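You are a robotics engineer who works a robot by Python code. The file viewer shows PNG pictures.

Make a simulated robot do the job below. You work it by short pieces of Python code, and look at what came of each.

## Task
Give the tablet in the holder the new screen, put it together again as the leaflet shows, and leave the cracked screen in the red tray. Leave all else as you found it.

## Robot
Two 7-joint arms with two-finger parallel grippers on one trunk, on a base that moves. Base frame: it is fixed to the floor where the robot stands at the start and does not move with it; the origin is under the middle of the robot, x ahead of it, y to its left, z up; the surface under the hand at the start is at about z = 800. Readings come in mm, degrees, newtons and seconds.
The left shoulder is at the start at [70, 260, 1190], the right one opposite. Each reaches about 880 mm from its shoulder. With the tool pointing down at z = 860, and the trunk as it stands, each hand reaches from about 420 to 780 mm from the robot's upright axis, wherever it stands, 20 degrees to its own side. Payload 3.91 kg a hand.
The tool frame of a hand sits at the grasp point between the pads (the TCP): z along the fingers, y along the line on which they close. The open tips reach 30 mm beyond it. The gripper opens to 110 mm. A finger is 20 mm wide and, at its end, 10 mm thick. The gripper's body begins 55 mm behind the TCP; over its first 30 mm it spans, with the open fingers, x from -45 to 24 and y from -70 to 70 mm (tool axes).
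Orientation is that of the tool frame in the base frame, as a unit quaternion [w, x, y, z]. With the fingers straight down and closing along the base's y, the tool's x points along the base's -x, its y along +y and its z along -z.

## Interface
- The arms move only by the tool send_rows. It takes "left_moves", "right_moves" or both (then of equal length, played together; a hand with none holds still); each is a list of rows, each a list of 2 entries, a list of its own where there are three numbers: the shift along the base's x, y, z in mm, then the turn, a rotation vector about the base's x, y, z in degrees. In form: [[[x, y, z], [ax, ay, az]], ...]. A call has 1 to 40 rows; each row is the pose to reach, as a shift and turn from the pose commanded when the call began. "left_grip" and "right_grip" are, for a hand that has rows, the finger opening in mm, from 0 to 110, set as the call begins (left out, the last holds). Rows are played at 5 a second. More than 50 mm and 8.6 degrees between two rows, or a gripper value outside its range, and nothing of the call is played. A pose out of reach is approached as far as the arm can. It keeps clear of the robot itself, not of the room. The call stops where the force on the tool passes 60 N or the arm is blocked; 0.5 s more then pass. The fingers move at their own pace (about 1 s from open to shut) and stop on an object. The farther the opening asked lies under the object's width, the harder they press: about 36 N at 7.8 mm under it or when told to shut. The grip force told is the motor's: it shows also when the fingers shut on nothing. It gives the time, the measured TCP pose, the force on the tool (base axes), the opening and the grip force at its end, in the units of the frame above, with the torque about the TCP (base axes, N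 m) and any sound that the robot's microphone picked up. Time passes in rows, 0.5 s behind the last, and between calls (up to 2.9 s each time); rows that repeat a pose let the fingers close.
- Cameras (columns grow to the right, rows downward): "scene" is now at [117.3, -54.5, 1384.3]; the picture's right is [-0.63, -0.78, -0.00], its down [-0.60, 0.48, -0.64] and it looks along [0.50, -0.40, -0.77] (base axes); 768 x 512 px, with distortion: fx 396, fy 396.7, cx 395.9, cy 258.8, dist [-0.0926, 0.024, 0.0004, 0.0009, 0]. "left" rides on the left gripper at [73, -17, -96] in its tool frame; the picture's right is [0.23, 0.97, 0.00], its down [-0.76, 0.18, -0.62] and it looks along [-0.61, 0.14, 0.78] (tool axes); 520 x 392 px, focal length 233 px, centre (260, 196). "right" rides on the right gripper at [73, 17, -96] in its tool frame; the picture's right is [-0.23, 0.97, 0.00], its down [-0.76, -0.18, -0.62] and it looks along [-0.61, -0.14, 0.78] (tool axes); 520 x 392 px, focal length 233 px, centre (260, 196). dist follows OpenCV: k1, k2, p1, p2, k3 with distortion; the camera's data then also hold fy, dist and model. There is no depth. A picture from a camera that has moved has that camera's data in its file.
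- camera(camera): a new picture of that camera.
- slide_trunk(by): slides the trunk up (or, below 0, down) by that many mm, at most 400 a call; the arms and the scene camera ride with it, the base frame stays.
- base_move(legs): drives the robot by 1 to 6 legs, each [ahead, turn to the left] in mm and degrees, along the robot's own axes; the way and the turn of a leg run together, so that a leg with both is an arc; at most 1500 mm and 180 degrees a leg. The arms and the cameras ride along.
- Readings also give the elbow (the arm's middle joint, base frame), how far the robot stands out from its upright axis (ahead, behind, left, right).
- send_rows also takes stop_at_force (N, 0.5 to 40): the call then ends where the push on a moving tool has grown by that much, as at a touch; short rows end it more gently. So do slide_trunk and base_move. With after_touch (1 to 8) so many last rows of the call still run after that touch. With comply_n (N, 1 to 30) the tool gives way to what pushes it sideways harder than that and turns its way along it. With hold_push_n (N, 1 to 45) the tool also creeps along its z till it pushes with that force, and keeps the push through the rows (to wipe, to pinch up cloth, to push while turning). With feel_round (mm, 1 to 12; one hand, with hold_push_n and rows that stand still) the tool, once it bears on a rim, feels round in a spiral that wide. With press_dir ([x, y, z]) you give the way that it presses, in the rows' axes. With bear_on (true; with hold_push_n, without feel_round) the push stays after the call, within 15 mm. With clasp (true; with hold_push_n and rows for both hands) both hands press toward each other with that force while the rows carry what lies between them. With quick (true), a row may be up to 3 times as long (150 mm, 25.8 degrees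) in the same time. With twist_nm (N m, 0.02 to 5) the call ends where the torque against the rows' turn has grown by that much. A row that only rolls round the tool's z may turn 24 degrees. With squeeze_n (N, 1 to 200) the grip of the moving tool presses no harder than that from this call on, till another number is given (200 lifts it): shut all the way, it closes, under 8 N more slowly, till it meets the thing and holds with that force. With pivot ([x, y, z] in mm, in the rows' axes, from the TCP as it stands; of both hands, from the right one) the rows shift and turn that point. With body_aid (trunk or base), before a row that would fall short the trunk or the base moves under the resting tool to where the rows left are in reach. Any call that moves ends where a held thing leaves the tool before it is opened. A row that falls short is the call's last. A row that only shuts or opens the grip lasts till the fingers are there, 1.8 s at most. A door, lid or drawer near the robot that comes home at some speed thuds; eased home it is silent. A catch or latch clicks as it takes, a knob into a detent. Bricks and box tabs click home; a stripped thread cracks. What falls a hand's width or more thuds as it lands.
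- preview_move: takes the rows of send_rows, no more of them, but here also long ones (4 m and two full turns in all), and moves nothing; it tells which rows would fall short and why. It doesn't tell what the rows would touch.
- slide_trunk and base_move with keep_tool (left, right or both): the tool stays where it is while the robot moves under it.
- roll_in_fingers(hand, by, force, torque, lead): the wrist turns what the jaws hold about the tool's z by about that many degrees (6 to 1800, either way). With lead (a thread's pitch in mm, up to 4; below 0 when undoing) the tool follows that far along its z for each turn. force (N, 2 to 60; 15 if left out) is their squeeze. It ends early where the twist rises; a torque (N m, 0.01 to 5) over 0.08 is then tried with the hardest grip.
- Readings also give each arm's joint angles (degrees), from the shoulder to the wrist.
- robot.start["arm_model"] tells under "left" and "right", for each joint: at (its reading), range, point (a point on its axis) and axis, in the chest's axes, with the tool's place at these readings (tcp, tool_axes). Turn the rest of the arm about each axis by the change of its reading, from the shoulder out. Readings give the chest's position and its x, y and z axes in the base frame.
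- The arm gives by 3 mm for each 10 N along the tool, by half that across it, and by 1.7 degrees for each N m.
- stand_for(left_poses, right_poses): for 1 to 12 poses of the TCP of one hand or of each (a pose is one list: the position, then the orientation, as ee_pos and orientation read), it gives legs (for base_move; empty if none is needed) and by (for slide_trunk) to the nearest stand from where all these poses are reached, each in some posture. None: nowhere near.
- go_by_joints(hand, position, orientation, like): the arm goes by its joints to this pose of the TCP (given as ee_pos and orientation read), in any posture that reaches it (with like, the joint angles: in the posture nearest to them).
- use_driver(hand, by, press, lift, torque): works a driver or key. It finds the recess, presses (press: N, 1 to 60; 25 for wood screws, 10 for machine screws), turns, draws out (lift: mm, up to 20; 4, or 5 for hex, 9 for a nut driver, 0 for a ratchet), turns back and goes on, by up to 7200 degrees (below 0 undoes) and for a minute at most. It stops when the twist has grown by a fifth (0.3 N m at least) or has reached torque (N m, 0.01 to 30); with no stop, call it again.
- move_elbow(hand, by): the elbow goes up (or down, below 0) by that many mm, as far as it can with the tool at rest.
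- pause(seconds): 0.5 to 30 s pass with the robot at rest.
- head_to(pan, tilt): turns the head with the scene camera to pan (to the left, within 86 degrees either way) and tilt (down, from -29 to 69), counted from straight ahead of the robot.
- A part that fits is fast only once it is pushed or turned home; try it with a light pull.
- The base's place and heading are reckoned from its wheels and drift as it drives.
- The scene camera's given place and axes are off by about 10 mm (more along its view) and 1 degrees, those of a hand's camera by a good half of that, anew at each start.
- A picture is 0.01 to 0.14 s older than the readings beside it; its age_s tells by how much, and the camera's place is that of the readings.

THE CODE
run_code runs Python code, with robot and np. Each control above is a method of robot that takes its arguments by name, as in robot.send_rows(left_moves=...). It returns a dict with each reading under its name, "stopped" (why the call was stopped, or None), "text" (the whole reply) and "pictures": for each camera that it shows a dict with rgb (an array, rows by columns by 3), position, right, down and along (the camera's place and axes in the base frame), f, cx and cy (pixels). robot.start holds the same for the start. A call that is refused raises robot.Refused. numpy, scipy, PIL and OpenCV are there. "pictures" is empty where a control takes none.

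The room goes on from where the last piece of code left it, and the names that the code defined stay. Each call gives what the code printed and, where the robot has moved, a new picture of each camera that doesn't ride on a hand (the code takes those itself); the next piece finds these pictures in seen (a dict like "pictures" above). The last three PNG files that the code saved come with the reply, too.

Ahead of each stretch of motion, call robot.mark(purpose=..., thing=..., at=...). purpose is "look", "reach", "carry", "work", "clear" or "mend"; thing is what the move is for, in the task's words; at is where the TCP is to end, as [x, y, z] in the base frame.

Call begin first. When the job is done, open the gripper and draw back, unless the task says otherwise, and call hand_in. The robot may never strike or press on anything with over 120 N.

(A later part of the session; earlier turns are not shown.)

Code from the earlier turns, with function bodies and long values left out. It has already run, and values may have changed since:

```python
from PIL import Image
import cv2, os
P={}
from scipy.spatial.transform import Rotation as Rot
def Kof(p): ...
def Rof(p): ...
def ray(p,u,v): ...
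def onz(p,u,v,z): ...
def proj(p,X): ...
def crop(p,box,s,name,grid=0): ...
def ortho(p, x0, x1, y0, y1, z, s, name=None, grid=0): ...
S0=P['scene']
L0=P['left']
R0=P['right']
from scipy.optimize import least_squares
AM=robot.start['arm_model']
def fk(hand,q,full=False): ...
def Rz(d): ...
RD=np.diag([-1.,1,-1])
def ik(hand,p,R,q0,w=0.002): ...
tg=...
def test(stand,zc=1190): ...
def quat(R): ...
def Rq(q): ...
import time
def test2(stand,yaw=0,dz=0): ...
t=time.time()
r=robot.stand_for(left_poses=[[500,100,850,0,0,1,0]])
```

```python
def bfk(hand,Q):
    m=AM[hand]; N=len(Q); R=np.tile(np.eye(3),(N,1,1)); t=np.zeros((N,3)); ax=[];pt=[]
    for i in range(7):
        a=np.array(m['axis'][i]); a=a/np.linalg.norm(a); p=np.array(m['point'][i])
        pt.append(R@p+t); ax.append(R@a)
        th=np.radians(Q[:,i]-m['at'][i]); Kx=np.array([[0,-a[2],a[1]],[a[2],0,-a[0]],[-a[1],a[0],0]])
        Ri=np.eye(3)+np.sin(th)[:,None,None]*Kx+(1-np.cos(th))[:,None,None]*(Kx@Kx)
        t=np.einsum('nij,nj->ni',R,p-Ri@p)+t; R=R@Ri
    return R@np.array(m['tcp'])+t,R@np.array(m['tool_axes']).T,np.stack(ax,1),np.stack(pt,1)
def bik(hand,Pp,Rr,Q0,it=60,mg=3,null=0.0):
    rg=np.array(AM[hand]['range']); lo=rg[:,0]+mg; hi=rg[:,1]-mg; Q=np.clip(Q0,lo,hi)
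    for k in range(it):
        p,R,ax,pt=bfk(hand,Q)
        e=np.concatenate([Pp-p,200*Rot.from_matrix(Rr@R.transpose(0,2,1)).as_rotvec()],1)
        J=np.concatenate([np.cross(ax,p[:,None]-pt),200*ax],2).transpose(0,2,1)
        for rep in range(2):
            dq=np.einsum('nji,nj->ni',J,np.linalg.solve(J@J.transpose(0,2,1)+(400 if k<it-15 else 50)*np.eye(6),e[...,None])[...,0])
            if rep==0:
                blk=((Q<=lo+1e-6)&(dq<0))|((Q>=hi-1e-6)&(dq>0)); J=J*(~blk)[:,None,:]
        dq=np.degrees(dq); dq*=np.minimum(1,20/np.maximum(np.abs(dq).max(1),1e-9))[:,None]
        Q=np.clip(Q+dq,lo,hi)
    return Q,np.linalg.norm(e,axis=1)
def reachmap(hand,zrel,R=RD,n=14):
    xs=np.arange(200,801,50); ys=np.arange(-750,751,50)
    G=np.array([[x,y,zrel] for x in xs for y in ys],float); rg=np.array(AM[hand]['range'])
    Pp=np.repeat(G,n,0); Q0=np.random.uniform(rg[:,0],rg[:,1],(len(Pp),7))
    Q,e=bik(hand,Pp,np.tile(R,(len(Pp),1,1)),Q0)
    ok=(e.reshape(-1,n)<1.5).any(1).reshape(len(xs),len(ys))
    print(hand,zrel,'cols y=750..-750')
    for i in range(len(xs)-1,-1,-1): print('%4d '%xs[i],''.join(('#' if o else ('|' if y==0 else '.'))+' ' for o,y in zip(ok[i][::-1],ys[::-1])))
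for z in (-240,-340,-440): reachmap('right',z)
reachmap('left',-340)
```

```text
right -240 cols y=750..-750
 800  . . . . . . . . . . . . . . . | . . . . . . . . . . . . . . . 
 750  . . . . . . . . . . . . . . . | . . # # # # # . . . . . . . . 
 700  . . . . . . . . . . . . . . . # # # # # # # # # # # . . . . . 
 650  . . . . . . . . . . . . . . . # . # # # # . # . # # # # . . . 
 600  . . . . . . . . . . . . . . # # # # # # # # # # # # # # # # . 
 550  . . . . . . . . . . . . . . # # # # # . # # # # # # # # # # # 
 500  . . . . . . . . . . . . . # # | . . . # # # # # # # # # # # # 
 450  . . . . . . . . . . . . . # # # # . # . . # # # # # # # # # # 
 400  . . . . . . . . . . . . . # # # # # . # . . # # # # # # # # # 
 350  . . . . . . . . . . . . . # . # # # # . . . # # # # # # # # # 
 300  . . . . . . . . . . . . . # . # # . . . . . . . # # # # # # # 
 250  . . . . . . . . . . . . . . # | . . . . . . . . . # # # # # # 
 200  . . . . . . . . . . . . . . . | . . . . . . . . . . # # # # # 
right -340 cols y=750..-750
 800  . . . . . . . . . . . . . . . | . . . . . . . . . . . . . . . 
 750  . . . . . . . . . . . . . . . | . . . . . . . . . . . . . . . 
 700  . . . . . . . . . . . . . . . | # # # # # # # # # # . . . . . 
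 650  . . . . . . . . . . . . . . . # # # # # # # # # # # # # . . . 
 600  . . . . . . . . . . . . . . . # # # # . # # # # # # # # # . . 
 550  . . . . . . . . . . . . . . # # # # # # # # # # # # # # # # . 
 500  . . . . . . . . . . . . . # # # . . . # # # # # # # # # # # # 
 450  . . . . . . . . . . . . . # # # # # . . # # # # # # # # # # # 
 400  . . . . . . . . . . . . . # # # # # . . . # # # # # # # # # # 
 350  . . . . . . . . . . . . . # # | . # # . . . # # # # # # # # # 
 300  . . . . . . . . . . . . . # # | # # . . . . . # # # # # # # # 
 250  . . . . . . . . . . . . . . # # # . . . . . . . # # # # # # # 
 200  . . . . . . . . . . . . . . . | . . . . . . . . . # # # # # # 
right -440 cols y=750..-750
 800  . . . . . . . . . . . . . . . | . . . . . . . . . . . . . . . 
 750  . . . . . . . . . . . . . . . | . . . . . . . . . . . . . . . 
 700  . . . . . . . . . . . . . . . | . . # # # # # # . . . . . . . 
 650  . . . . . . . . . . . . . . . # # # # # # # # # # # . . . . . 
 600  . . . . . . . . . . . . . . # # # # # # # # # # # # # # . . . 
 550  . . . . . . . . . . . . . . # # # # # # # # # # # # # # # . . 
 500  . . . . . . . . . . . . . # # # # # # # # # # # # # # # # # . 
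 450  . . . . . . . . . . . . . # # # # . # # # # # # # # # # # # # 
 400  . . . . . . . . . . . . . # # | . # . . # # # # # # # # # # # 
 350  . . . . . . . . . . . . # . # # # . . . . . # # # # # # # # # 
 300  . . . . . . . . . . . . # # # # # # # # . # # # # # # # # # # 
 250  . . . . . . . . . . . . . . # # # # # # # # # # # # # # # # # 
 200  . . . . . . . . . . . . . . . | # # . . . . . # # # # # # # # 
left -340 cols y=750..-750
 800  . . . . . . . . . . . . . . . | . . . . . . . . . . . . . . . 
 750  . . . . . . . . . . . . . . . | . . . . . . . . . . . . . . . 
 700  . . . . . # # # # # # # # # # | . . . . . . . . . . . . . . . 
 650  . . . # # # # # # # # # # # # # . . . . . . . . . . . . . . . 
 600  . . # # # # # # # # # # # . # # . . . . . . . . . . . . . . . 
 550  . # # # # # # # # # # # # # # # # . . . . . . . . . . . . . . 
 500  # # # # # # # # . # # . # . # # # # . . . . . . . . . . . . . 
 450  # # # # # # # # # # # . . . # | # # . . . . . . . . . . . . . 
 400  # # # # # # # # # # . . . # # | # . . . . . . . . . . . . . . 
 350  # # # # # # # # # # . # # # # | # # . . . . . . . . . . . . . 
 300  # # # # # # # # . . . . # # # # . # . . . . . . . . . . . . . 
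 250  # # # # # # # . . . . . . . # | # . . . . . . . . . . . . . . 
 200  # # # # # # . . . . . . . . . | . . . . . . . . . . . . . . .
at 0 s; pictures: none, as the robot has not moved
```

```python
def samplemap(hand,N=600000,reps=8):
    m=AM[hand]; rg=np.array(m['range']); V=np.full((61,81,13),-1.0); QB=np.zeros((61,81,13,7))
    for _ in range(reps):
        Q=np.tile(np.array(m['at']),(N,1)); Q[:,:4]=np.random.uniform(rg[:4,0],rg[:4,1],(N,4))
        p,R,ax,pt=bfk(hand,Q)
        a5=ax[:,4]; a6=ax[:,5]; zt=R[:,:,2]
        # need a6 horizontal after turning about a5
        b=np.cross(a5,a6); th=np.arctan2(-a6[:,2],b[:,2]); 
        q5=(np.degrees(th)+m['at'][4]+90)%180-90; Q[:,4]=q5
        p,R,ax,pt=bfk(hand,Q); a6=ax[:,5]; zt=R[:,:,2]; d=np.array([0,0,-1.])
        th=np.arctan2((np.cross(zt,d)*a6).sum(1),zt@d); Q[:,5]=(m['at'][5]+np.degrees(th)+180)%360-180
        mg=np.minimum(Q[:,:6]-rg[:6,0],rg[:6,1]-Q[:,:6]); mg[:,3]=np.minimum(mg[:,3],Q[:,3]-15); mg=mg.min(1)
        k=mg>0; Q=Q[k]; mg=mg[k]; p,R,ax,pt=bfk(hand,Q)
        I=np.round((p-[-500,-1000,-600])/[25,25,40]).astype(int)
        k=(I>=0).all(1)&(I<[61,81,13]).all(1)&(pt[:,3,2]>p[:,2]+60); I=I[k]; mg=mg[k]; Q=Q[k]
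        o=np.argsort(mg); I=I[o]; mg=mg[o]; Q=Q[o]
        k=mg>V[I[:,0],I[:,1],I[:,2]]; I=I[k]; V[I[:,0],I[:,1],I[:,2]]=mg[k]; QB[I[:,0],I[:,1],I[:,2]]=Q[k]
    return V,QB
t=time.time(); VR,QR=samplemap('right',300000,12); print(time.time()-t)
def showmap(V,iz):
    print('z',-600+40*iz,' cols y=+250..-850 step 50')
    for ix in range(52,19,-2): print('%4d '%(-500+25*ix),' '.join('%2d'%V[ix,iy,iz] if V[ix,iy,iz]>=0 else ' .' for iy in range(50,5,-2)))
for iz in (2,4,6,8): showmap(VR,iz)
```

```text
63.84463047981262
z -520  cols y=+250..-850 step 50
 800   .  .  .  .  .  .  .  .  .  .  .  .  .  .  .  .  .  .  .  .  .  .  .
 750   .  .  .  .  .  .  .  .  .  .  .  .  .  .  .  .  .  .  .  .  .  .  .
 700   .  .  .  .  .  .  .  .  .  .  .  .  .  .  .  .  .  .  .  .  .  .  .
 650   .  .  .  .  .  .  8  6 19 19 25 21 19 25 13  .  .  .  .  .  .  .  .
 600   .  .  .  .  0  8 15 19 25 27 28 29 28 30 29 26 15  .  .  .  .  .  .
 550   .  .  .  .  7 14 20 27 27 26 25 30 30 31 31 30 26 28  .  .  .  .  .
 500   .  .  .  4 10 17 23 18 27 26 28 30 30 30 33 30 34 32 21  5  .  .  .
 450   .  .  .  7 13 18 24 26 27 28 26 31 30 32 31 34 34 35 33 20  2  .  .
 400   .  .  1  6 12 17 24 23 26 28 27 28 32 31 32 35 38 37 38 34 19  .  .
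 350   .  .  1  9 14 16 24 25 25 25 25 29 33 35 36 36 41 41 41 39 31 15  .
 300   .  .  5 10 10 15 15 21 22 21 22 29 28 31 37 41 41 42 46 42 39 25  .
 250   .  0  7 14 12 13 18 19 21 21 18 23 23 28 32 37 44 50 50 50 47 33  9
 200   .  0  8 12 13 11 14 16 16 19 19 19 21 24 28 35 41 50 56 57 52 39 20
 150   .  4 12 13 10 13 15 18 17 16 15 16 18 21 26 31 38 46 53 60 58 45 27
 100   .  4 12 12 11 13 13 17 17 14 14 14 16 19 24 29 35 43 51 59 58 47 29
  50   .  6 13 12 13 13 15 18 15 13 14 14 16 19 23 28 35 44 53 57 56 47 28
   0   .  4 10 12 13 12 14 18 16 12 14 15 17 20 25 30 36 44 50 51 52 42 27
z -440  cols y=+250..-850 step 50
 800   .  .  .  .  .  .  .  .  .  .  .  .  .  .  .  .  .  .  .  .  .  .  .
 750   .  .  .  .  .  .  .  .  .  .  .  .  .  .  .  .  .  .  .  .  .  .  .
 700   .  .  .  .  .  .  .  6  7 15 16 13  5  .  .  .  .  .  .  .  .  .  .
 650   .  .  .  .  .  1  6 16 22 21 22 22 23 20 22  9  6  .  .  .  .  .  .
 600   .  .  .  .  4  9 18 22 21 26 24 21 24 26 21 24 23  3  .  .  .  .  .
 550   .  .  .  0  8 16 22 25 26 25 22 27 26 27 25 28 27 25 24  3  .  .  .
 500   .  .  .  3  8 18 22 25 24 21 26 26 21 24 24 29 27 28 25 20  .  .  .
 450   .  .  .  7 12 19 21 24 25 23 25 24 27 25 26 29 27 28 30 28 16  .  .
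 400   .  .  0  8 11 17 24 20 23 23 22 24 27 25 24 30 28 31 30 29 25 10  .
 350   .  .  4  6 12 17 22 20 23 20 20 19 20 26 27 30 30 31 31 34 31 22  .
 300   .  .  4  2  8 13 18 19 17 14 15 14 17 22 26 30 33 35 35 35 33 33 12
 250   .  1  4  0  4  9 16 13 12  8  6  8 11 15 20 27 34 41 46 46 38 37 23
 200   .  1  2  0  0  4  6 11  6  5  4  4  5 10 16 22 28 37 45 50 53 50 31
 150   .  1  2  .  .  0  1  6  4  1  0  0  2  7 12 19 25 34 42 49 50 53 41
 100   .  2  .  .  .  .  0  4  2  .  .  .  2  5 10 17 24 32 41 47 49 52 44
  50   .  2  0  .  .  .  0  5  2  .  .  .  1  5 11 16 24 30 40 46 49 52 44
   0   .  1  2  .  .  .  .  4  3  .  .  .  2  6 11 18 24 33 41 46 48 52 41
z -360  cols y=+250..-850 step 50
 800   .  .  .  .  .  .  .  .  .  .  .  .  .  .  .  .  .  .  .  .  .  .  .
 750   .  .  .  .  .  .  .  .  .  .  .  .  .  .  .  .  .  .  .  .  .  .  .
 700   .  .  .  .  .  .  2 12 16 15 15 18 19 18 19  1  .  .  .  .  .  .  .
 650   .  .  .  .  .  4 14 18 20 21 18 21 22 20 20 19 19 14  .  .  .  .  .
 600   .  .  .  .  4 14 17 22 22 22 23 22 16 20 21 20 21 18 14  .  .  .  .
 550   .  .  .  0  9 15 23 24 23 17 19 22 23 21 21 23 22 20 19 18  .  .  .
 500   .  .  .  6 13 20 20 21 19 23 24 20 22 22 21 24 25 22 22 20 19  .  .
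 450   .  .  .  7 12 19 23 24 24 19 22 22 21 22 20 25 24 23 23 22 20 14  .
 400   .  .  .  7 12 19 24 23 19 19 22 19 22 20 20 25 26 26 25 19 22 17  .
 350   .  .  .  4 11 18 22 18 15 12 11 11 13 16 20 24 24 31 28 26 23 21 20
 300   .  .  .  3  8 11 16 12  8  4  3  2  6 10 15 21 28 35 39 41 34 23 16
 250   .  .  .  .  4  8 10  4  0  .  .  .  .  4  9 17 24 31 39 43 44 41 25
 200   .  .  .  .  .  3  6  .  .  .  .  .  .  .  4 11 19 28 37 42 43 45 43
 150   .  .  .  .  .  .  .  .  .  .  .  .  .  .  1  8 16 25 34 38 41 44 46
 100   .  .  .  .  .  .  .  .  .  .  .  .  .  .  .  6 15 23 32 37 39 42 46
  50   .  .  .  .  .  .  .  .  .  .  .  .  .  .  .  6 14 23 32 39 38 41 46
   0   .  .  .  .  .  .  .  .  .  .  .  .  .  .  1  7 16 25 35 38 39 44 46
z -280  cols y=+250..-850 step 50
 800   .  .  .  .  .  .  .  .  .  .  .  .  .  .  .  .  .  .  .  .  .  .  .
 750   .  .  .  .  .  .  .  .  7  . 14 12  .  .  .  .  .  .  .  .  .  .  .
 700   .  .  .  .  .  .  6 10 14 15 13 10 14 12 13  3  .  .  .  .  .  .  .
 650   .  .  .  .  0  4 14 16 20 14 20 17 18 19 17 15 12 14  2  .  .  .  .
 600   .  .  .  .  6 13 20 20 22 20 18 20 18 18 22 21 20 18 13  1  .  .  .
 550   .  .  .  4  9 18 22 23 23 22 20 16 16 17 17 22 23 22 20 14  .  .  .
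 500   .  .  .  6 10 19 22 23 23 21 19 21 19 15 18 22 25 24 22 22 14  .  .
 450   .  .  1  7 14 20 21 24 24 23 21 18 19 17 17 24 25 25 24 24 19 14  .
 400   .  .  .  8 14 20 25 20 18 15 13 14 16 16 20 27 27 30 30 26 24 22 14
 350   .  .  1  6 10 19 19 11  8  7  4  5  7 12 17 23 29 31 34 35 32 23 15
 300   .  .  .  2  9 14  9  5  .  .  .  .  .  4  9 15 24 32 33 35 35 33 24
 250   .  .  .  .  4  8  3  .  .  .  .  .  .  .  2  9 17 27 34 35 37 38 37
 200   .  .  .  .  .  2  .  .  .  .  .  .  .  .  .  4 13 22 30 37 36 38 41
 150   .  .  .  .  .  .  .  .  .  .  .  .  .  .  .  0  9 18 29 36 38 39 41
 100   .  .  .  .  .  .  .  .  .  .  .  .  .  .  .  .  8 17 25 36 33 34 38
  50   .  .  .  .  .  .  .  .  .  .  .  .  .  .  .  .  8 16 27 36 29 32 38
   0   .  .  .  .  .  .  .  .  .  .  .  .  .  .  .  .  9 18 26 31 32 35 37
at 0 s; pictures: none, as the robot has not moved
```

```python
np.set_printoptions(precision=0)
for x in (400,500,600,675):
    for y in (50,-50,-150,-250,-350,-450,-550):
        ix=(x+500)//25; iy=(y+1000)//25; q=QR[ix,iy,6]
        print(x,y,'%.0f'%VR[ix,iy,6],q[:6],fk('right',q,True)[2][3])
np.set_printoptions(precision=1)
cur=np.array(robot.start['right_ee_pos'])
for tgt in [(500,-300,850),(500,-150,850),(500,0,850),(500,100,850),(450,-200,850),(600,-100,850),(700,-250,850),(550,50,850),(450,0,850)]:
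    r=robot.preview_move(right_moves=[[[float(a) for a in np.array(tgt)-cur],[0,0,0]]]); print(tgt,r['text'])
```

```text
400 50 13 [  92.  -10. -115.   97.  -65.   -1.] [ 437. -164.    3.]
400 -50 24 [  95.    1. -121.  110.  -59.   -6.] [ 449. -242.   15.]
400 -150 20 [  94.   21. -119.  121.  -64.  -11.] [ 434. -368.    9.]
400 -250 23 [  94.   36. -123.  121.  -61.  -13.] [ 393. -459.    3.]
400 -350 22 [  94.   52. -124.  120.  -62.  -12.] [ 322. -544.    2.]
400 -450 20 [  98.   66. -125.  117.  -64.   -9.] [ 248. -595.    6.]
400 -550 26 [ 99.  12. 121. 103.  56.   2.] [ 432. -365.   43.]
500 50 14 [  89.   -9. -112.   74.  -69.    5.] [ 438. -171.  -19.]
500 -50 20 [  93.    2. -116.   91.  -64.    2.] [ 449. -247.    5.]
500 -150 20 [ 101.   16. -127.  102.  -55.    3.] [ 437. -341.   51.]
500 -250 24 [  94.   29. -123.  100.  -59.   -1.] [ 415. -417.    9.]
500 -350 23 [  97.   46. -123.  102.  -61.   -1.] [ 353. -513.   16.]
500 -450 22 [  93.   54. -120.   92.  -62.    1.] [ 313. -551.   -3.]
500 -550 25 [ 97.   9. 122.  81.  59.  12.] [ 438. -345.   32.]
600 50 5 [  90.  -18. -124.   44.  -65.   24.] [ 421. -117.  -17.]
600 -50 17 [  95.   -6. -127.   62.  -58.   21.] [ 444. -196.   16.]
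600 -150 22 [  92.   11. -120.   72.  -62.   11.] [ 446. -308.   -4.]
600 -250 24 [  93.   22. -123.   74.  -59.   11.] [ 431. -377.    2.]
600 -350 16 [  97.   30. -131.   77.  -55.   14.] [ 409. -429.   23.]
600 -450 21 [ 96.   1. 126.  64.  59.  20.] [ 447. -294.   22.]
600 -550 22 [  89.   42. -125.   47.  -62.   23.] [ 368. -493.  -22.]
675 50 -1 [0. 0. 0. 0. 0. 0.] [ 101. -260. -378.]
675 -50 9 [  52.  -14.   -7.   47.  -19. -100.] [ 377. -163. -201.]
675 -150 20 [  91.   -0. -125.   44.  -64.   25.] [ 448. -232.  -14.]
675 -250 19 [  89.   11. -128.   48.  -60.   24.] [ 446. -309.  -24.]
675 -350 17 [  87.   19. -122.   37.  -67.   24.] [ 436. -355.  -33.]
675 -450 15 [  52.   15.   14.   46.  -10. -100.] [ 375. -365. -201.]
675 -550 2 [ 64.  23.  11.  17.   5. -83.] [ 396. -411. -122.]
(500, -300, 850) right hand would fall short: row 1 (row 1: joint 1, 2 at its end (1 is at the shoulder); short by 32.0 mm and 0.0 degrees; another posture of the arm reaches the last pose; with body_aid the robot looks for a place from which the rows are in reach)
(500, -150, 850) right hand would fall short: row 1 (row 1: joint 1, 2 at its end (1 is at the shoulder); short by 143.0 mm and 0.0 degrees; another posture of the arm reaches the last pose; with body_aid the robot looks for a place from which the rows are in reach)
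(500, 0, 850) right hand would fall short: row 1 (row 1: joint 1, 2, 7 at its end (1 is at the shoulder); short by 283.0 mm and 0.0 degrees; another posture of the arm reaches the last pose; with body_aid the robot looks for a place from which the rows are in reach)
(500, 100, 850) right hand would fall short: row 1 (row 1: joint 1, 7 at its end (1 is at the shoulder); short by 397.0 mm and 0.0 degrees; no clear posture reaches the last pose from here; it does with the tool turned by [15.0, 0.0, 0.0] degrees about the base axes; with body_aid the robot looks for a place from which the rows are in reach)
(450, -200, 850) right hand would fall short: row 1 (row 1: joint 1, 2, 7 at its end (1 is at the shoulder); short by 89.0 mm and 0.0 degrees; another posture of the arm reaches the last pose; with body_aid the robot looks for a place from which the rows are in reach)
(600, -100, 850) right hand would fall short: row 1 (row 1: joint 1, 2 at its end (1 is at the shoulder); short by 225.0 mm and 0.0 degrees; another posture of the arm reaches the last pose; with body_aid the robot looks for a place from which the rows are in reach)
(700, -250, 850) right hand would fall short: row 1 (row 1: joint 1, 2 at its end (1 is at the shoulder); short by 188.0 mm and 0.0 degrees; another posture of the arm reaches the last pose; with body_aid the robot looks for a place from which the rows are in reach)
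(550, 50, 850) right hand would fall short: row 1 (row 1: joint 1, 2, 7 at its end (1 is at the shoulder); short by 333.0 mm and 0.0 degrees; another posture of the arm reaches the last pose; with body_aid the robot looks for a place from which the rows are in reach)
(450, 0, 850) right hand would fall short: row 1 (row 1: joint 2, 7 at its end (1 is at the shoulder); short by 302.0 mm and 0.0 degrees; the last pose is in reach with the trunk moved by 100.0 mm; with body_aid the robot looks for a place from which the rows are in reach)
at 0 s; pictures: scene
```

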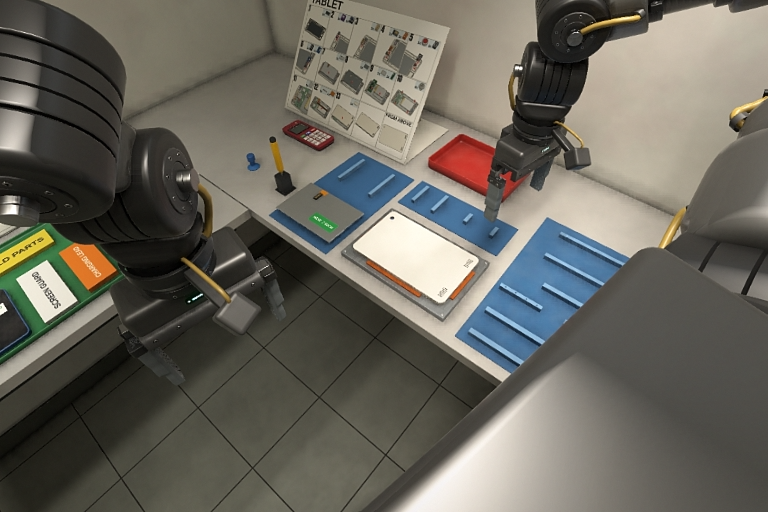

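```python
def samplemap2(hand,N=300000,reps=8):
    m=AM[hand]; rg=np.array(m['range']); V=np.full((61,81,13),-1.0); QB=np.zeros((61,81,13,7))
    lo=np.array([40,-23,-147,15]); hi=np.array([170,80,-70,144])
    for _ in range(reps):
        Q=np.tile(np.array(m['at']),(N,1)); Q[:,:4]=np.random.uniform(lo,hi,(N,4))
        p,R,ax,pt=bfk(hand,Q)
        a5=ax[:,4]; a6=ax[:,5]
        b=np.cross(a5,a6); th=np.arctan2(-a6[:,2],b[:,2]); 
        Q[:,4]=(np.degrees(th)+m['at'][4]+90)%180-90
        p,R,ax,pt=bfk(hand,Q); a6=ax[:,5]; zt=R[:,:,2]; d=np.array([0,0,-1.])
        th=np.arctan2((np.cross(zt,d)*a6).sum(1),zt@d); Q[:,5]=(m['at'][5]+np.degrees(th)+180)%360-180
        mg=np.minimum(Q[:,:6]-rg[:6,0],rg[:6,1]-Q[:,:6]); mg[:,3]=np.minimum(mg[:,3],Q[:,3]-15); mg=mg.min(1)
        k=(mg>0)&(Q[:,4]<0)&(np.abs(Q[:,5])<70); Q=Q[k]; mg=mg[k]; p,R,ax,pt=bfk(hand,Q)
        I=np.round((p-[-500,-1000,-600])/[25,25,40]).astype(int)
        k=(I>=0).all(1)&(I<[61,81,13]).all(1); I=I[k]; mg=mg[k]; Q=Q[k]
        o=np.argsort(mg); I=I[o]; mg=mg[o]; Q=Q[o]
        k=mg>V[I[:,0],I[:,1],I[:,2]]; I=I[k]; V[I[:,0],I[:,1],I[:,2]]=mg[k]; QB[I[:,0],I[:,1],I[:,2]]=Q[k]
    return V,QB
VG,QG=samplemap2('right',300000,8)
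for iz in (6,9): showmap(VG,iz)
def mgn(hand,stand,p,zc=1190):
    pr=Rz(-stand[2])@(np.array(p,float)-[stand[0],stand[1],zc])
    if hand=='left': pr[1]*=-1
    I=np.round((pr-[-500,-1000,-600])/[25,25,40]).astype(int)
    if (I<0).any() or (I>=[61,81,13]).any(): return -1
    return VG[tuple(I)]
TG=dict(t1=(400,295,850),t2=(400,475,850),t3=(510,295,850),t4=(510,475,850),t1h=(405,300,960),t2h=(405,470,960),rail1=(505,150,950),rail2=(505,210,950),cover=(660,110,870),mid=(530,70,860),near=(438,110,860),
 board=(610,470,850),flex=(610,340,850),scr=(430,610,870),spare=(580,610,870),tray=(770,426,870),drv=(438,736,930),cup=(442,860,850))
for h in ('left','right'):
    res=[]
    for X in range(-200,51,25):
        for Y in range(100,451,25):
            for hd in range(-60,70,5):
                for zc in (1150,1190,1230,1270):
                    m=np.array([mgn(h,(X,Y,hd),p,zc) for p in TG.values()])
                    res.append((np.sum(np.minimum(m,12))+10*np.sum(m>2),X,Y,hd,zc,m))
    res.sort(key=lambda a:-a[0])
    for a in res[:6]: print(h,a[1:5],' '.join(f"{n}:{v:.0f}" for n,v in zip(TG,a[5])))
```

```text
z -360  cols y=+250..-850 step 50
 800   .  .  .  .  .  .  .  .  .  .  .  .  .  .  .  .  .  .  .  .  .  .  .
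 750   .  .  .  .  .  .  .  .  .  .  .  .  .  .  .  .  .  .  .  .  .  .  .
 700   .  .  .  .  .  .  .  . 11 14 16 14 11  7  .  .  .  .  .  .  .  .  .
 650   .  .  .  .  .  5 15 19 22 22 22 21 22 22 21 16  1  .  .  .  .  .  .
 600   .  .  .  .  5 14 20 22 23 24 23 24 23 23 23 21 21 18  .  .  .  .  .
 550   .  .  .  3 11 17 24 24 24 23 24 24 23 23 23 23 22 22 20  2  .  .  .
 500   .  .  .  6 13 19 24 24 24 24 23 23 23 23 23 23 23 22 23 20  3  .  .
 450   .  .  0  8 14 19 25 25 23 23 23 23 22 22 23 22 21 21 23 22 21  .  .
 400   .  .  0  7 14 20 25 24 23 20 20 21 21 21 21 21 21 20 21 22 22 17  .
 350   .  .  .  6 12 17 22 19 16 13 13 13 14 18 20 20 20  2  . 20 22 23  4
 300   .  .  .  4  9 14 18 12  8  5  3  4  7 10 16  1  .  .  .  .  . 23 17
 250   .  .  .  0  4  9 11  6  1  .  .  .  .  3  7  .  .  .  .  .  .  . 20
 200   .  .  .  .  0  3  5  1  .  .  .  .  .  .  .  .  .  .  .  .  .  .  6
 150   .  .  .  .  .  .  .  .  .  .  .  .  .  .  .  .  .  .  .  .  .  .  .
 100   .  .  .  .  .  .  .  .  .  .  .  .  .  .  .  .  .  .  .  .  .  .  .
  50   .  .  .  .  .  .  .  .  .  .  .  .  .  .  .  .  .  .  .  .  .  .  .
   0   .  .  .  .  .  .  .  .  .  .  .  .  .  .  .  .  .  .  .  .  .  .  .
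z -240  cols y=+250..-850 step 50
 800   .  .  .  .  .  .  .  .  .  .  .  .  .  .  .  .  .  .  .  .  .  .  .
 750   .  .  .  .  .  .  .  .  .  .  .  .  .  .  .  .  .  .  .  .  .  .  .
 700   .  .  .  .  .  .  .  6 12 15 15 14 12  7  .  .  .  .  .  .  .  .  .
 650   .  .  .  .  .  8 15 19 19 20 18 18 17 15 14 12  3  .  .  .  .  .  .
 600   .  .  .  .  7 15 21 22 22 20 20 19 17 17 16 14 13 12  .  .  .  .  .
 550   .  .  .  4 12 18 24 24 22 22 21 20 18 17 16 14 13 13 11  .  .  .  .
 500   .  .  .  7 15 21 25 25 24 23 21 20 18 16 15 14 12 12 11 10  .  .  .
 450   .  .  1  9 15 21 27 26 24 23 21 20 17 16 14 11 10  9 10  9  8  .  .
 400   .  .  2  9 15 21 25 21 17 15 13 13 14 14 12  9  7  6  5  6  6  7  .
 350   .  .  1  7 14 21 17 12  7  4  2  3  5  9  9  4  2  .  .  .  2  7  .
 300   .  .  .  5 11 14 10  3  .  .  .  .  .  0  4  .  .  .  .  .  .  1  4
 250   .  .  .  1  6 10  2  .  .  .  .  .  .  .  .  .  .  .  .  .  .  .  3
 200   .  .  .  .  1  3  .  .  .  .  .  .  .  .  .  .  .  .  .  .  .  .  .
 150   .  .  .  .  .  .  .  .  .  .  .  .  .  .  .  .  .  .  .  .  .  .  .
 100   .  .  .  .  .  .  .  .  .  .  .  .  .  .  .  .  .  .  .  .  .  .  .
  50   .  .  .  .  .  .  .  .  .  .  .  .  .  .  .  .  .  .  .  .  .  .  .
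   0   .  .  .  .  .  .  .  .  .  .  .  .  .  .  .  .  .  .  .  .  .  .  .
left (-25, 100, -10, 1270) t1:25 t2:30 t3:27 t4:29 t1h:18 t2h:17 rail1:24 rail2:24 cover:18 mid:25 near:25 board:29 flex:27 scr:26 spare:26 tray:-1 drv:21 cup:22
left (-25, 100, -5, 1230) t1:23 t2:25 t3:25 t4:25 t1h:16 t2h:17 rail1:25 rail2:24 cover:13 mid:21 near:26 board:25 flex:25 scr:22 spare:23 tray:-1 drv:16 cup:13
left (0, 100, -5, 1270) t1:24 t2:28 t3:27 t4:28 t1h:14 t2h:18 rail1:25 rail2:24 cover:17 mid:22 near:25 board:28 flex:27 scr:26 spare:25 tray:-1 drv:22 cup:19
left (0, 125, -5, 1230) t1:22 t2:24 t3:25 t4:25 t1h:17 t2h:15 rail1:26 rail2:24 cover:16 mid:19 near:24 board:26 flex:25 scr:21 spare:23 tray:-1 drv:15 cup:27
left (0, 125, -5, 1270) t1:24 t2:27 t3:26 t4:27 t1h:18 t2h:17 rail1:25 rail2:24 cover:13 mid:19 near:23 board:28 flex:26 scr:26 spare:25 tray:-1 drv:21 cup:28
left (-25, 100, -5, 1190) t1:21 t2:22 t3:24 t4:23 t1h:14 t2h:15 rail1:24 rail2:24 cover:14 mid:23 near:26 board:23 flex:24 scr:17 spare:19 tray:-1 drv:12 cup:17
right (0, 425, 25, 1270) t1:16 t2:24 t3:27 t4:26 t1h:4 t2h:19 rail1:16 rail2:18 cover:27 mid:12 near:16 board:27 flex:28 scr:23 spare:23 tray:5 drv:6 cup:-1
right (-150, 450, 30, 1270) t1:28 t2:27 t3:28 t4:27 t1h:19 t2h:23 rail1:18 rail2:18 cover:14 mid:28 near:26 board:14 flex:27 scr:25 spare:11 tray:-1 drv:16 cup:-1
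right (-100, 450, 25, 1270) t1:28 t2:26 t3:27 t4:27 t1h:19 t2h:24 rail1:18 rail2:19 cover:25 mid:25 near:27 board:25 flex:27 scr:25 spare:21 tray:-1 drv:11 cup:-1
right (-75, 400, 30, 1270) t1:24 t2:26 t3:28 t4:27 t1h:14 t2h:24 rail1:16 rail2:19 cover:26 mid:26 near:22 board:27 flex:28 scr:25 spare:21 tray:-1 drv:11 cup:-1
right (-100, 450, 25, 1230) t1:22 t2:24 t3:22 t4:24 t1h:18 t2h:23 rail1:14 rail2:15 cover:22 mid:21 near:20 board:23 flex:24 scr:24 spare:19 tray:-1 drv:11 cup:-1
right (-75, 450, 25, 1270) t1:26 t2:26 t3:27 t4:27 t1h:17 t2h:24 rail1:17 rail2:18 cover:25 mid:25 near:25 board:27 flex:28 scr:25 spare:22 tray:-1 drv:10 cup:-1
at 0 s; pictures: none, as the robot has not moved
```

```python
robot.mark(purpose='look',thing='bench to the right of the tablet',at=[370,-513,957])
r=robot.head_to(pan=-86,tilt=35); print(r['text'])
```

```text
clock: 1.6
left_ee_pos: [385.4, -35.9, 1018.3]
left_orientation: [0.0, 0.0, 1.0, 0.0]
left_ft_force: [0.0, 0.8, 0.3]
left_ft_torque: [0.04, 0.0, -0.01]
left_grip_width: 109.9
left_gripper_force: 0.1
left_joint angles: [130.4, -9.5, -117.3, 112.3, -43.9, 25.0, -147.6]
left_elbow: [362.1, 169.2, 1418.1]
right_ee_pos: [369.9, -512.8, 956.7]
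right_orientation: [0.0, 0.0, 1.0, 0.0]
right_ft_force: [-0.3, 0.0, 0.5]
right_ft_torque: [0.01, -0.02, 0.03]
right_grip_width: 110.0
right_gripper_force: 0.0
right_joint angles: [-27.9, 114.8, 11.3, 119.9, -63.1, 9.9, 130.8]
right_elbow: [175.1, -603.2, 1321.3]
trunk travel left (down, up): [-700.0, 240.0]
robot x, y, heading: [0.5, 2.2, 0.1]
stands out: [438.0, 284.0, 325.0, 683.0]
chest position: [1.0, -0.5, 1190.1]
chest axes: [[1.0, 0.0, -0.0001], [0.0, 1.0, 0.0003], [0.0001, -0.0003, 1.0]]
head pan, tilt: [-86.0, 35.0]
at 2 s; pictures: scene
```

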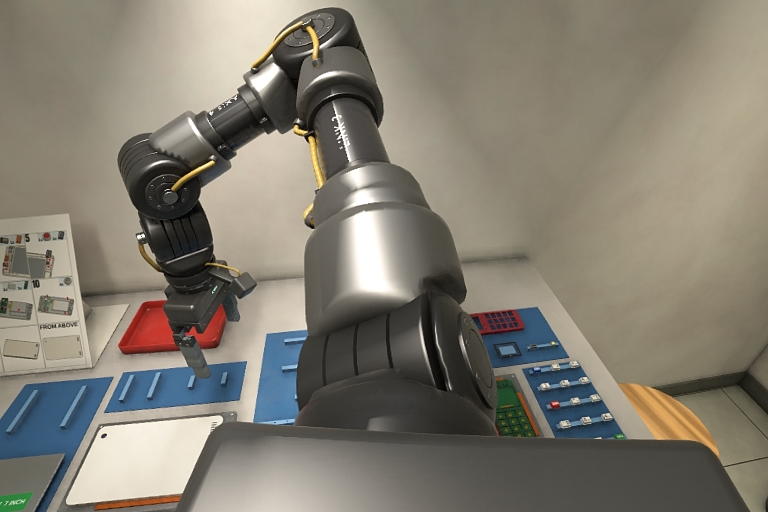

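```python
for st in [(26,132,0),(26,132,-5),(26,132,-10),(26,150,-10),(26,170,-12),(0,135,-8),(10,110,-5)]:
  for zc in (1230,1270):
    print(st,zc,' '.join(f"{n}:{mgn('left',st,p,zc):.0f}" for n,p in TG.items()))
def ikL(p,R,st,zc,q0=(100,20,-120,95,-58,0,-100)):
    pr=Rz(-st[2])@(np.array(p,float)-[st[0],st[1],zc]); return ik('left',pr,Rz(-st[2])@R,np.array(q0,float))
for n,p in TG.items():
    q,e,m=ikL(p,Rz(180)@RD,(26,140,-7),1250,(100,20,-120,95,-58,0,0)); print(n,q,'%.1f %.0f'%(e,m))
q,e,m=ikL(TG['t1'],Rz(150)@RD,(26,140,-7),1250,(100,20,-120,95,-58,0,0)); print(q)
```

```text
(26, 132, 0) 1230 t1:20 t2:21 t3:24 t4:23 t1h:12 t2h:14 rail1:24 rail2:26 cover:5 mid:14 near:17 board:24 flex:24 scr:21 spare:23 tray:-1 drv:10 cup:23
(26, 132, 0) 1270 t1:24 t2:26 t3:26 t4:27 t1h:15 t2h:17 rail1:24 rail2:26 cover:4 mid:14 near:17 board:27 flex:26 scr:25 spare:26 tray:-1 drv:21 cup:30
(26, 132, -5) 1230 t1:19 t2:23 t3:25 t4:24 t1h:11 t2h:10 rail1:26 rail2:25 cover:16 mid:17 near:22 board:25 flex:24 scr:21 spare:23 tray:-1 drv:-1 cup:29
(26, 132, -5) 1270 t1:23 t2:27 t3:26 t4:28 t1h:14 t2h:13 rail1:26 rail2:25 cover:15 mid:17 near:23 board:28 flex:27 scr:27 spare:26 tray:-1 drv:-1 cup:33
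(26, 132, -10) 1230 t1:13 t2:11 t3:23 t4:22 t1h:5 t2h:7 rail1:25 rail2:24 cover:23 mid:23 near:25 board:24 flex:24 scr:-1 spare:23 tray:19 drv:-1 cup:-1
(26, 132, -10) 1270 t1:23 t2:22 t3:26 t4:28 t1h:9 t2h:12 rail1:25 rail2:25 cover:23 mid:23 near:25 board:29 flex:27 scr:12 spare:27 tray:15 drv:-1 cup:36
(26, 150, -10) 1230 t1:13 t2:9 t3:24 t4:22 t1h:5 t2h:5 rail1:26 rail2:24 cover:22 mid:20 near:23 board:24 flex:24 scr:3 spare:22 tray:19 drv:-1 cup:-1
(26, 150, -10) 1270 t1:23 t2:21 t3:24 t4:29 t1h:9 t2h:8 rail1:26 rail2:25 cover:21 mid:20 near:23 board:29 flex:27 scr:25 spare:26 tray:18 drv:-1 cup:37
(26, 170, -12) 1230 t1:13 t2:9 t3:24 t4:22 t1h:7 t2h:0 rail1:26 rail2:24 cover:22 mid:19 near:23 board:23 flex:23 scr:-1 spare:21 tray:19 drv:-1 cup:-1
(26, 170, -12) 1270 t1:19 t2:15 t3:25 t4:25 t1h:10 t2h:4 rail1:26 rail2:25 cover:21 mid:19 near:23 board:25 flex:26 scr:6 spare:26 tray:18 drv:-1 cup:-1
(0, 135, -8) 1230 t1:18 t2:19 t3:24 t4:22 t1h:10 t2h:12 rail1:26 rail2:24 cover:19 mid:19 near:23 board:23 flex:24 scr:20 spare:23 tray:-1 drv:-1 cup:23
(0, 135, -8) 1270 t1:22 t2:24 t3:25 t4:26 t1h:14 t2h:14 rail1:25 rail2:24 cover:17 mid:19 near:23 board:26 flex:25 scr:27 spare:25 tray:-1 drv:-1 cup:29
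(10, 110, -5) 1230 t1:22 t2:24 t3:25 t4:25 t1h:10 t2h:12 rail1:26 rail2:24 cover:16 mid:19 near:23 board:26 flex:25 scr:21 spare:23 tray:-1 drv:15 cup:27
(10, 110, -5) 1270 t1:24 t2:28 t3:26 t4:27 t1h:14 t2h:14 rail1:25 rail2:25 cover:13 mid:19 near:23 board:28 flex:27 scr:26 spare:25 tray:-1 drv:21 cup:28
t1 [  87.    25.8 -121.7  128.6  -64.8  -22.1   15.5] 0.0 15
t2 [  81.7   62.7 -114.5  129.1  -66.6  -22.6  -20.5] 0.0 15
t3 [  88.    28.3 -117.1  107.3  -63.6   -9.8   -5.8] 0.0 20
t4 [  85.4   55.2 -113.2  107.7  -64.9  -10.4  -32.3] 0.0 19
t1h [ 106.7   26.4 -121.5  139.4  -63.    -7.4   24.1] 0.0 5
t2h [ 110.9   61.7 -126.   140.3  -71.3   -6.9   -8.7] 0.0 4
rail1 [ 102.9    6.8 -117.3  103.9  -62.2    6.6   12.6] 0.0 22
rail2 [ 103.4   15.6 -118.3  110.9  -62.6    3.6   10. ] 0.0 21
cover [  86.1  -10.2 -122.1   38.7  -66.1   21.3  -28.4] 0.0 13
mid [  88.1   -5.6 -115.6   76.7  -64.8    3.8    0.6] 0.0 17
near [  89.6   -1.1 -117.1  103.   -63.6   -6.3   19.7] 0.0 20
board [  86.2   44.7 -113.    83.3  -64.2    0.2  -43.8] 0.0 20
flex [  87.3   29.6 -114.9   84.5  -63.6    0.   -27.6] 0.0 20
scr [  79.5   80.4 -103.7  113.6  -68.4  -11.   -51.7] 0.0 16
spare [  87.9   60.4 -112.4   81.1  -66.     2.6  -61.6] 0.0 18
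tray [  83.2   10.2 -147.    19.8  -51.    48.3  -50.9] 6.4 0
drv [ 78.1  89.  -89.3  95.3 -79.   -1.3 -76.8] 0.0 5
cup [  68.7   80.4  -98.3   56.9  -63.    12.5 -103.2] 0.0 21
[  87.    25.8 -121.7  128.6  -64.8  -22.1  -14.5]
at 2 s; pictures: none, as the robot has not moved
```

```python
robot.mark(purpose='reach',thing='tablet in the holder',at=[160,-385,1088])
r=robot.slide_trunk(by=70); print(r['stopped'])
r=robot.base_move(legs=[[132,0],[0,-81]]); print(r['text'])
r=robot.head_to(pan=25,tilt=52)
```

```text
None
clock: 8.1
left_ee_pos: [151.7, -386.2, 1089.7]
left_orientation: [0.001, 0.65, 0.76, 0.0]
left_ft_force: [-0.3, 0.3, -0.1]
left_ft_torque: [-0.01, 0.01, -0.01]
left_grip_width: 109.9
left_gripper_force: 0.0
left_joint angles: [130.5, -9.3, -117.1, 112.3, -44.0, 25.3, -147.7]
left_elbow: [354.8, -331.0, 1485.1]
right_ee_pos: [-319.8, -445.1, 1026.1]
right_orientation: [-0.001, 0.65, 0.76, 0.0]
right_ft_force: [-0.3, 0.0, -0.2]
right_ft_torque: [0.02, -0.02, 0.01]
right_grip_width: 110.0
right_gripper_force: 0.0
right_joint angles: [-27.4, 114.8, 11.3, 120.0, -63.4, 10.1, 130.8]
right_elbow: [-437.4, -264.8, 1391.1]
trunk travel left (down, up): [-767.0, 173.0]
robot x, y, heading: [128.6, -0.9, -81.1]
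stands out: [438.0, 284.0, 325.0, 684.0]
chest position: [129.1, -0.6, 1257.8]
chest axes: [[0.154, -0.9881, 0.0001], [0.9881, 0.154, 0.0005], [-0.0006, 0.0, 1.0]]
head pan, tilt: [-86.0, 35.0]
at 10 s; pictures: scene
```

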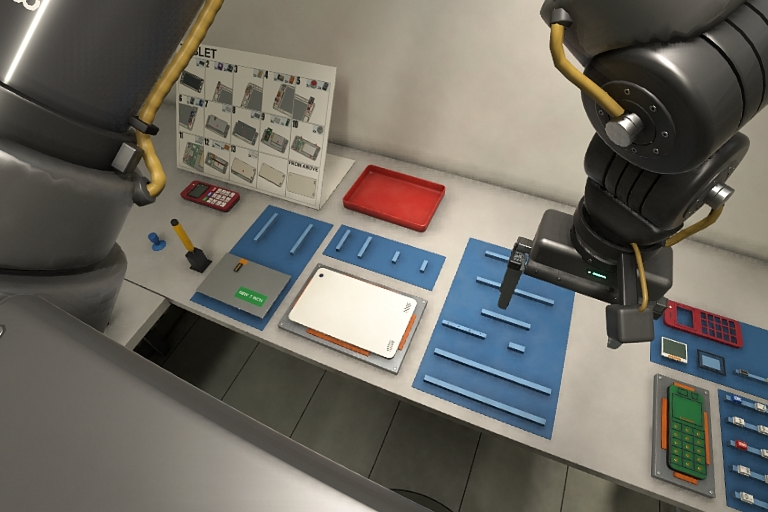

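```python
TH=-78.7; BT=Rz(TH)   # T -> base
def toT(p):
    q=dict(p)
    for k in ('position','right','down','along'): q[k]=BT.T@np.array(p[k],float)
    return q
def pose(r,h='left'): return BT.T@np.array(r[h+'_ee_pos']), BT.T@Rq(r[h+'_orientation'])
SHOTS={}
def shot(c,name):
    r=robot.camera(camera=c); p=toT(r['pictures'][c]); p['cam']=c
    if c!='scene': p['tcp'],p['R']=pose(r,c); p['grip']=r[c+'_grip_width']
    p['r']={k:v for k,v in r.items() if k!='pictures'}
    SHOTS[name]=p; return p
r=robot.camera(camera='scene'); print(r.keys())
S1=shot('scene','S1'); S0T=toT(S0)
def tri(obs):
    A=np.zeros((3,3)); b=np.zeros(3)
    for p,u,v in obs:
        d=ray(p,u,v); M=np.eye(3)-np.outer(d,d); A+=M; b+=M@p['position']
    X=np.linalg.solve(A,b); return X,[np.round(proj(p,X)[0]-[u,v],1) for p,u,v in obs]
def top(p,X0,X1,Y0,Y1,z,s,name=None,grid=0):
    # view as the robot sees the bench: up=+X, left=+Y
    Xs=np.arange(X1,X0,-1/s); Ys=np.arange(Y1,Y0,-1/s)
    Y,X=np.meshgrid(Ys,Xs); pts=np.stack([X.ravel(),Y.ravel(),np.full(X.size,float(z))],1)
    out=samp(p,pts,X.shape)
    if name:
        o=out.copy()
        if grid:
            for gy in np.arange(np.ceil(Y0/grid)*grid,Y1,grid):
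                a=int(round((Y1-gy)*s)); cv2.line(o,(a,0),(a,12),(255,255,0),1); cv2.putText(o,'%g'%gy,(a+2,22),0,0.4,(255,255,0),1)
                for gx in np.arange(np.ceil(X0/grid)*grid,X1,grid):
                    b=int(round((X1-gx)*s)); cv2.drawMarker(o,(a,b),(255,0,255),cv2.MARKER_CROSS,5,1)
            for gx in np.arange(np.ceil(X0/grid)*grid,X1,grid):
                b=int(round((X1-gx)*s)); cv2.line(o,(0,b),(12,b),(255,255,0),1); cv2.putText(o,'%g'%gx,(14,b+4),0,0.4,(255,255,0),1)
        Image.fromarray(o).save(name)
    return out
def samp(p,pts,shape):
    K,d=Kof(p); c=(pts-np.array(p['position']))@Rof(p).T
    x=c[:,0]/c[:,2]; y=c[:,1]/c[:,2]; r2=x*x+y*y
    k=1+d[0]*r2+d[1]*r2**2+d[4]*r2**3
    xd=x*k+2*d[2]*x*y+d[3]*(r2+2*x*x); yd=y*k+d[2]*(r2+2*y*y)+2*d[3]*x*y
    u=K[0,0]*xd+K[0,2]; v=K[1,1]*yd+K[1,2]; u[c[:,2]<=0]=-9
    return cv2.remap(p['rgb'],u.reshape(shape).astype('f4'),v.reshape(shape).astype('f4'),cv2.INTER_CUBIC)
top(S1,300,950,-50,1000,800,1.5,'a.png',50)
top(S0T,300,950,-50,1000,800,1.5,'b.png',50)
crop(S1,(165,35,350,220),7,'c.png',20)
```

```text
dict_keys(['stopped', 'text', 'taken', 'pictures'])
at 10 s; pictures: a.png, b.png, c.png
```

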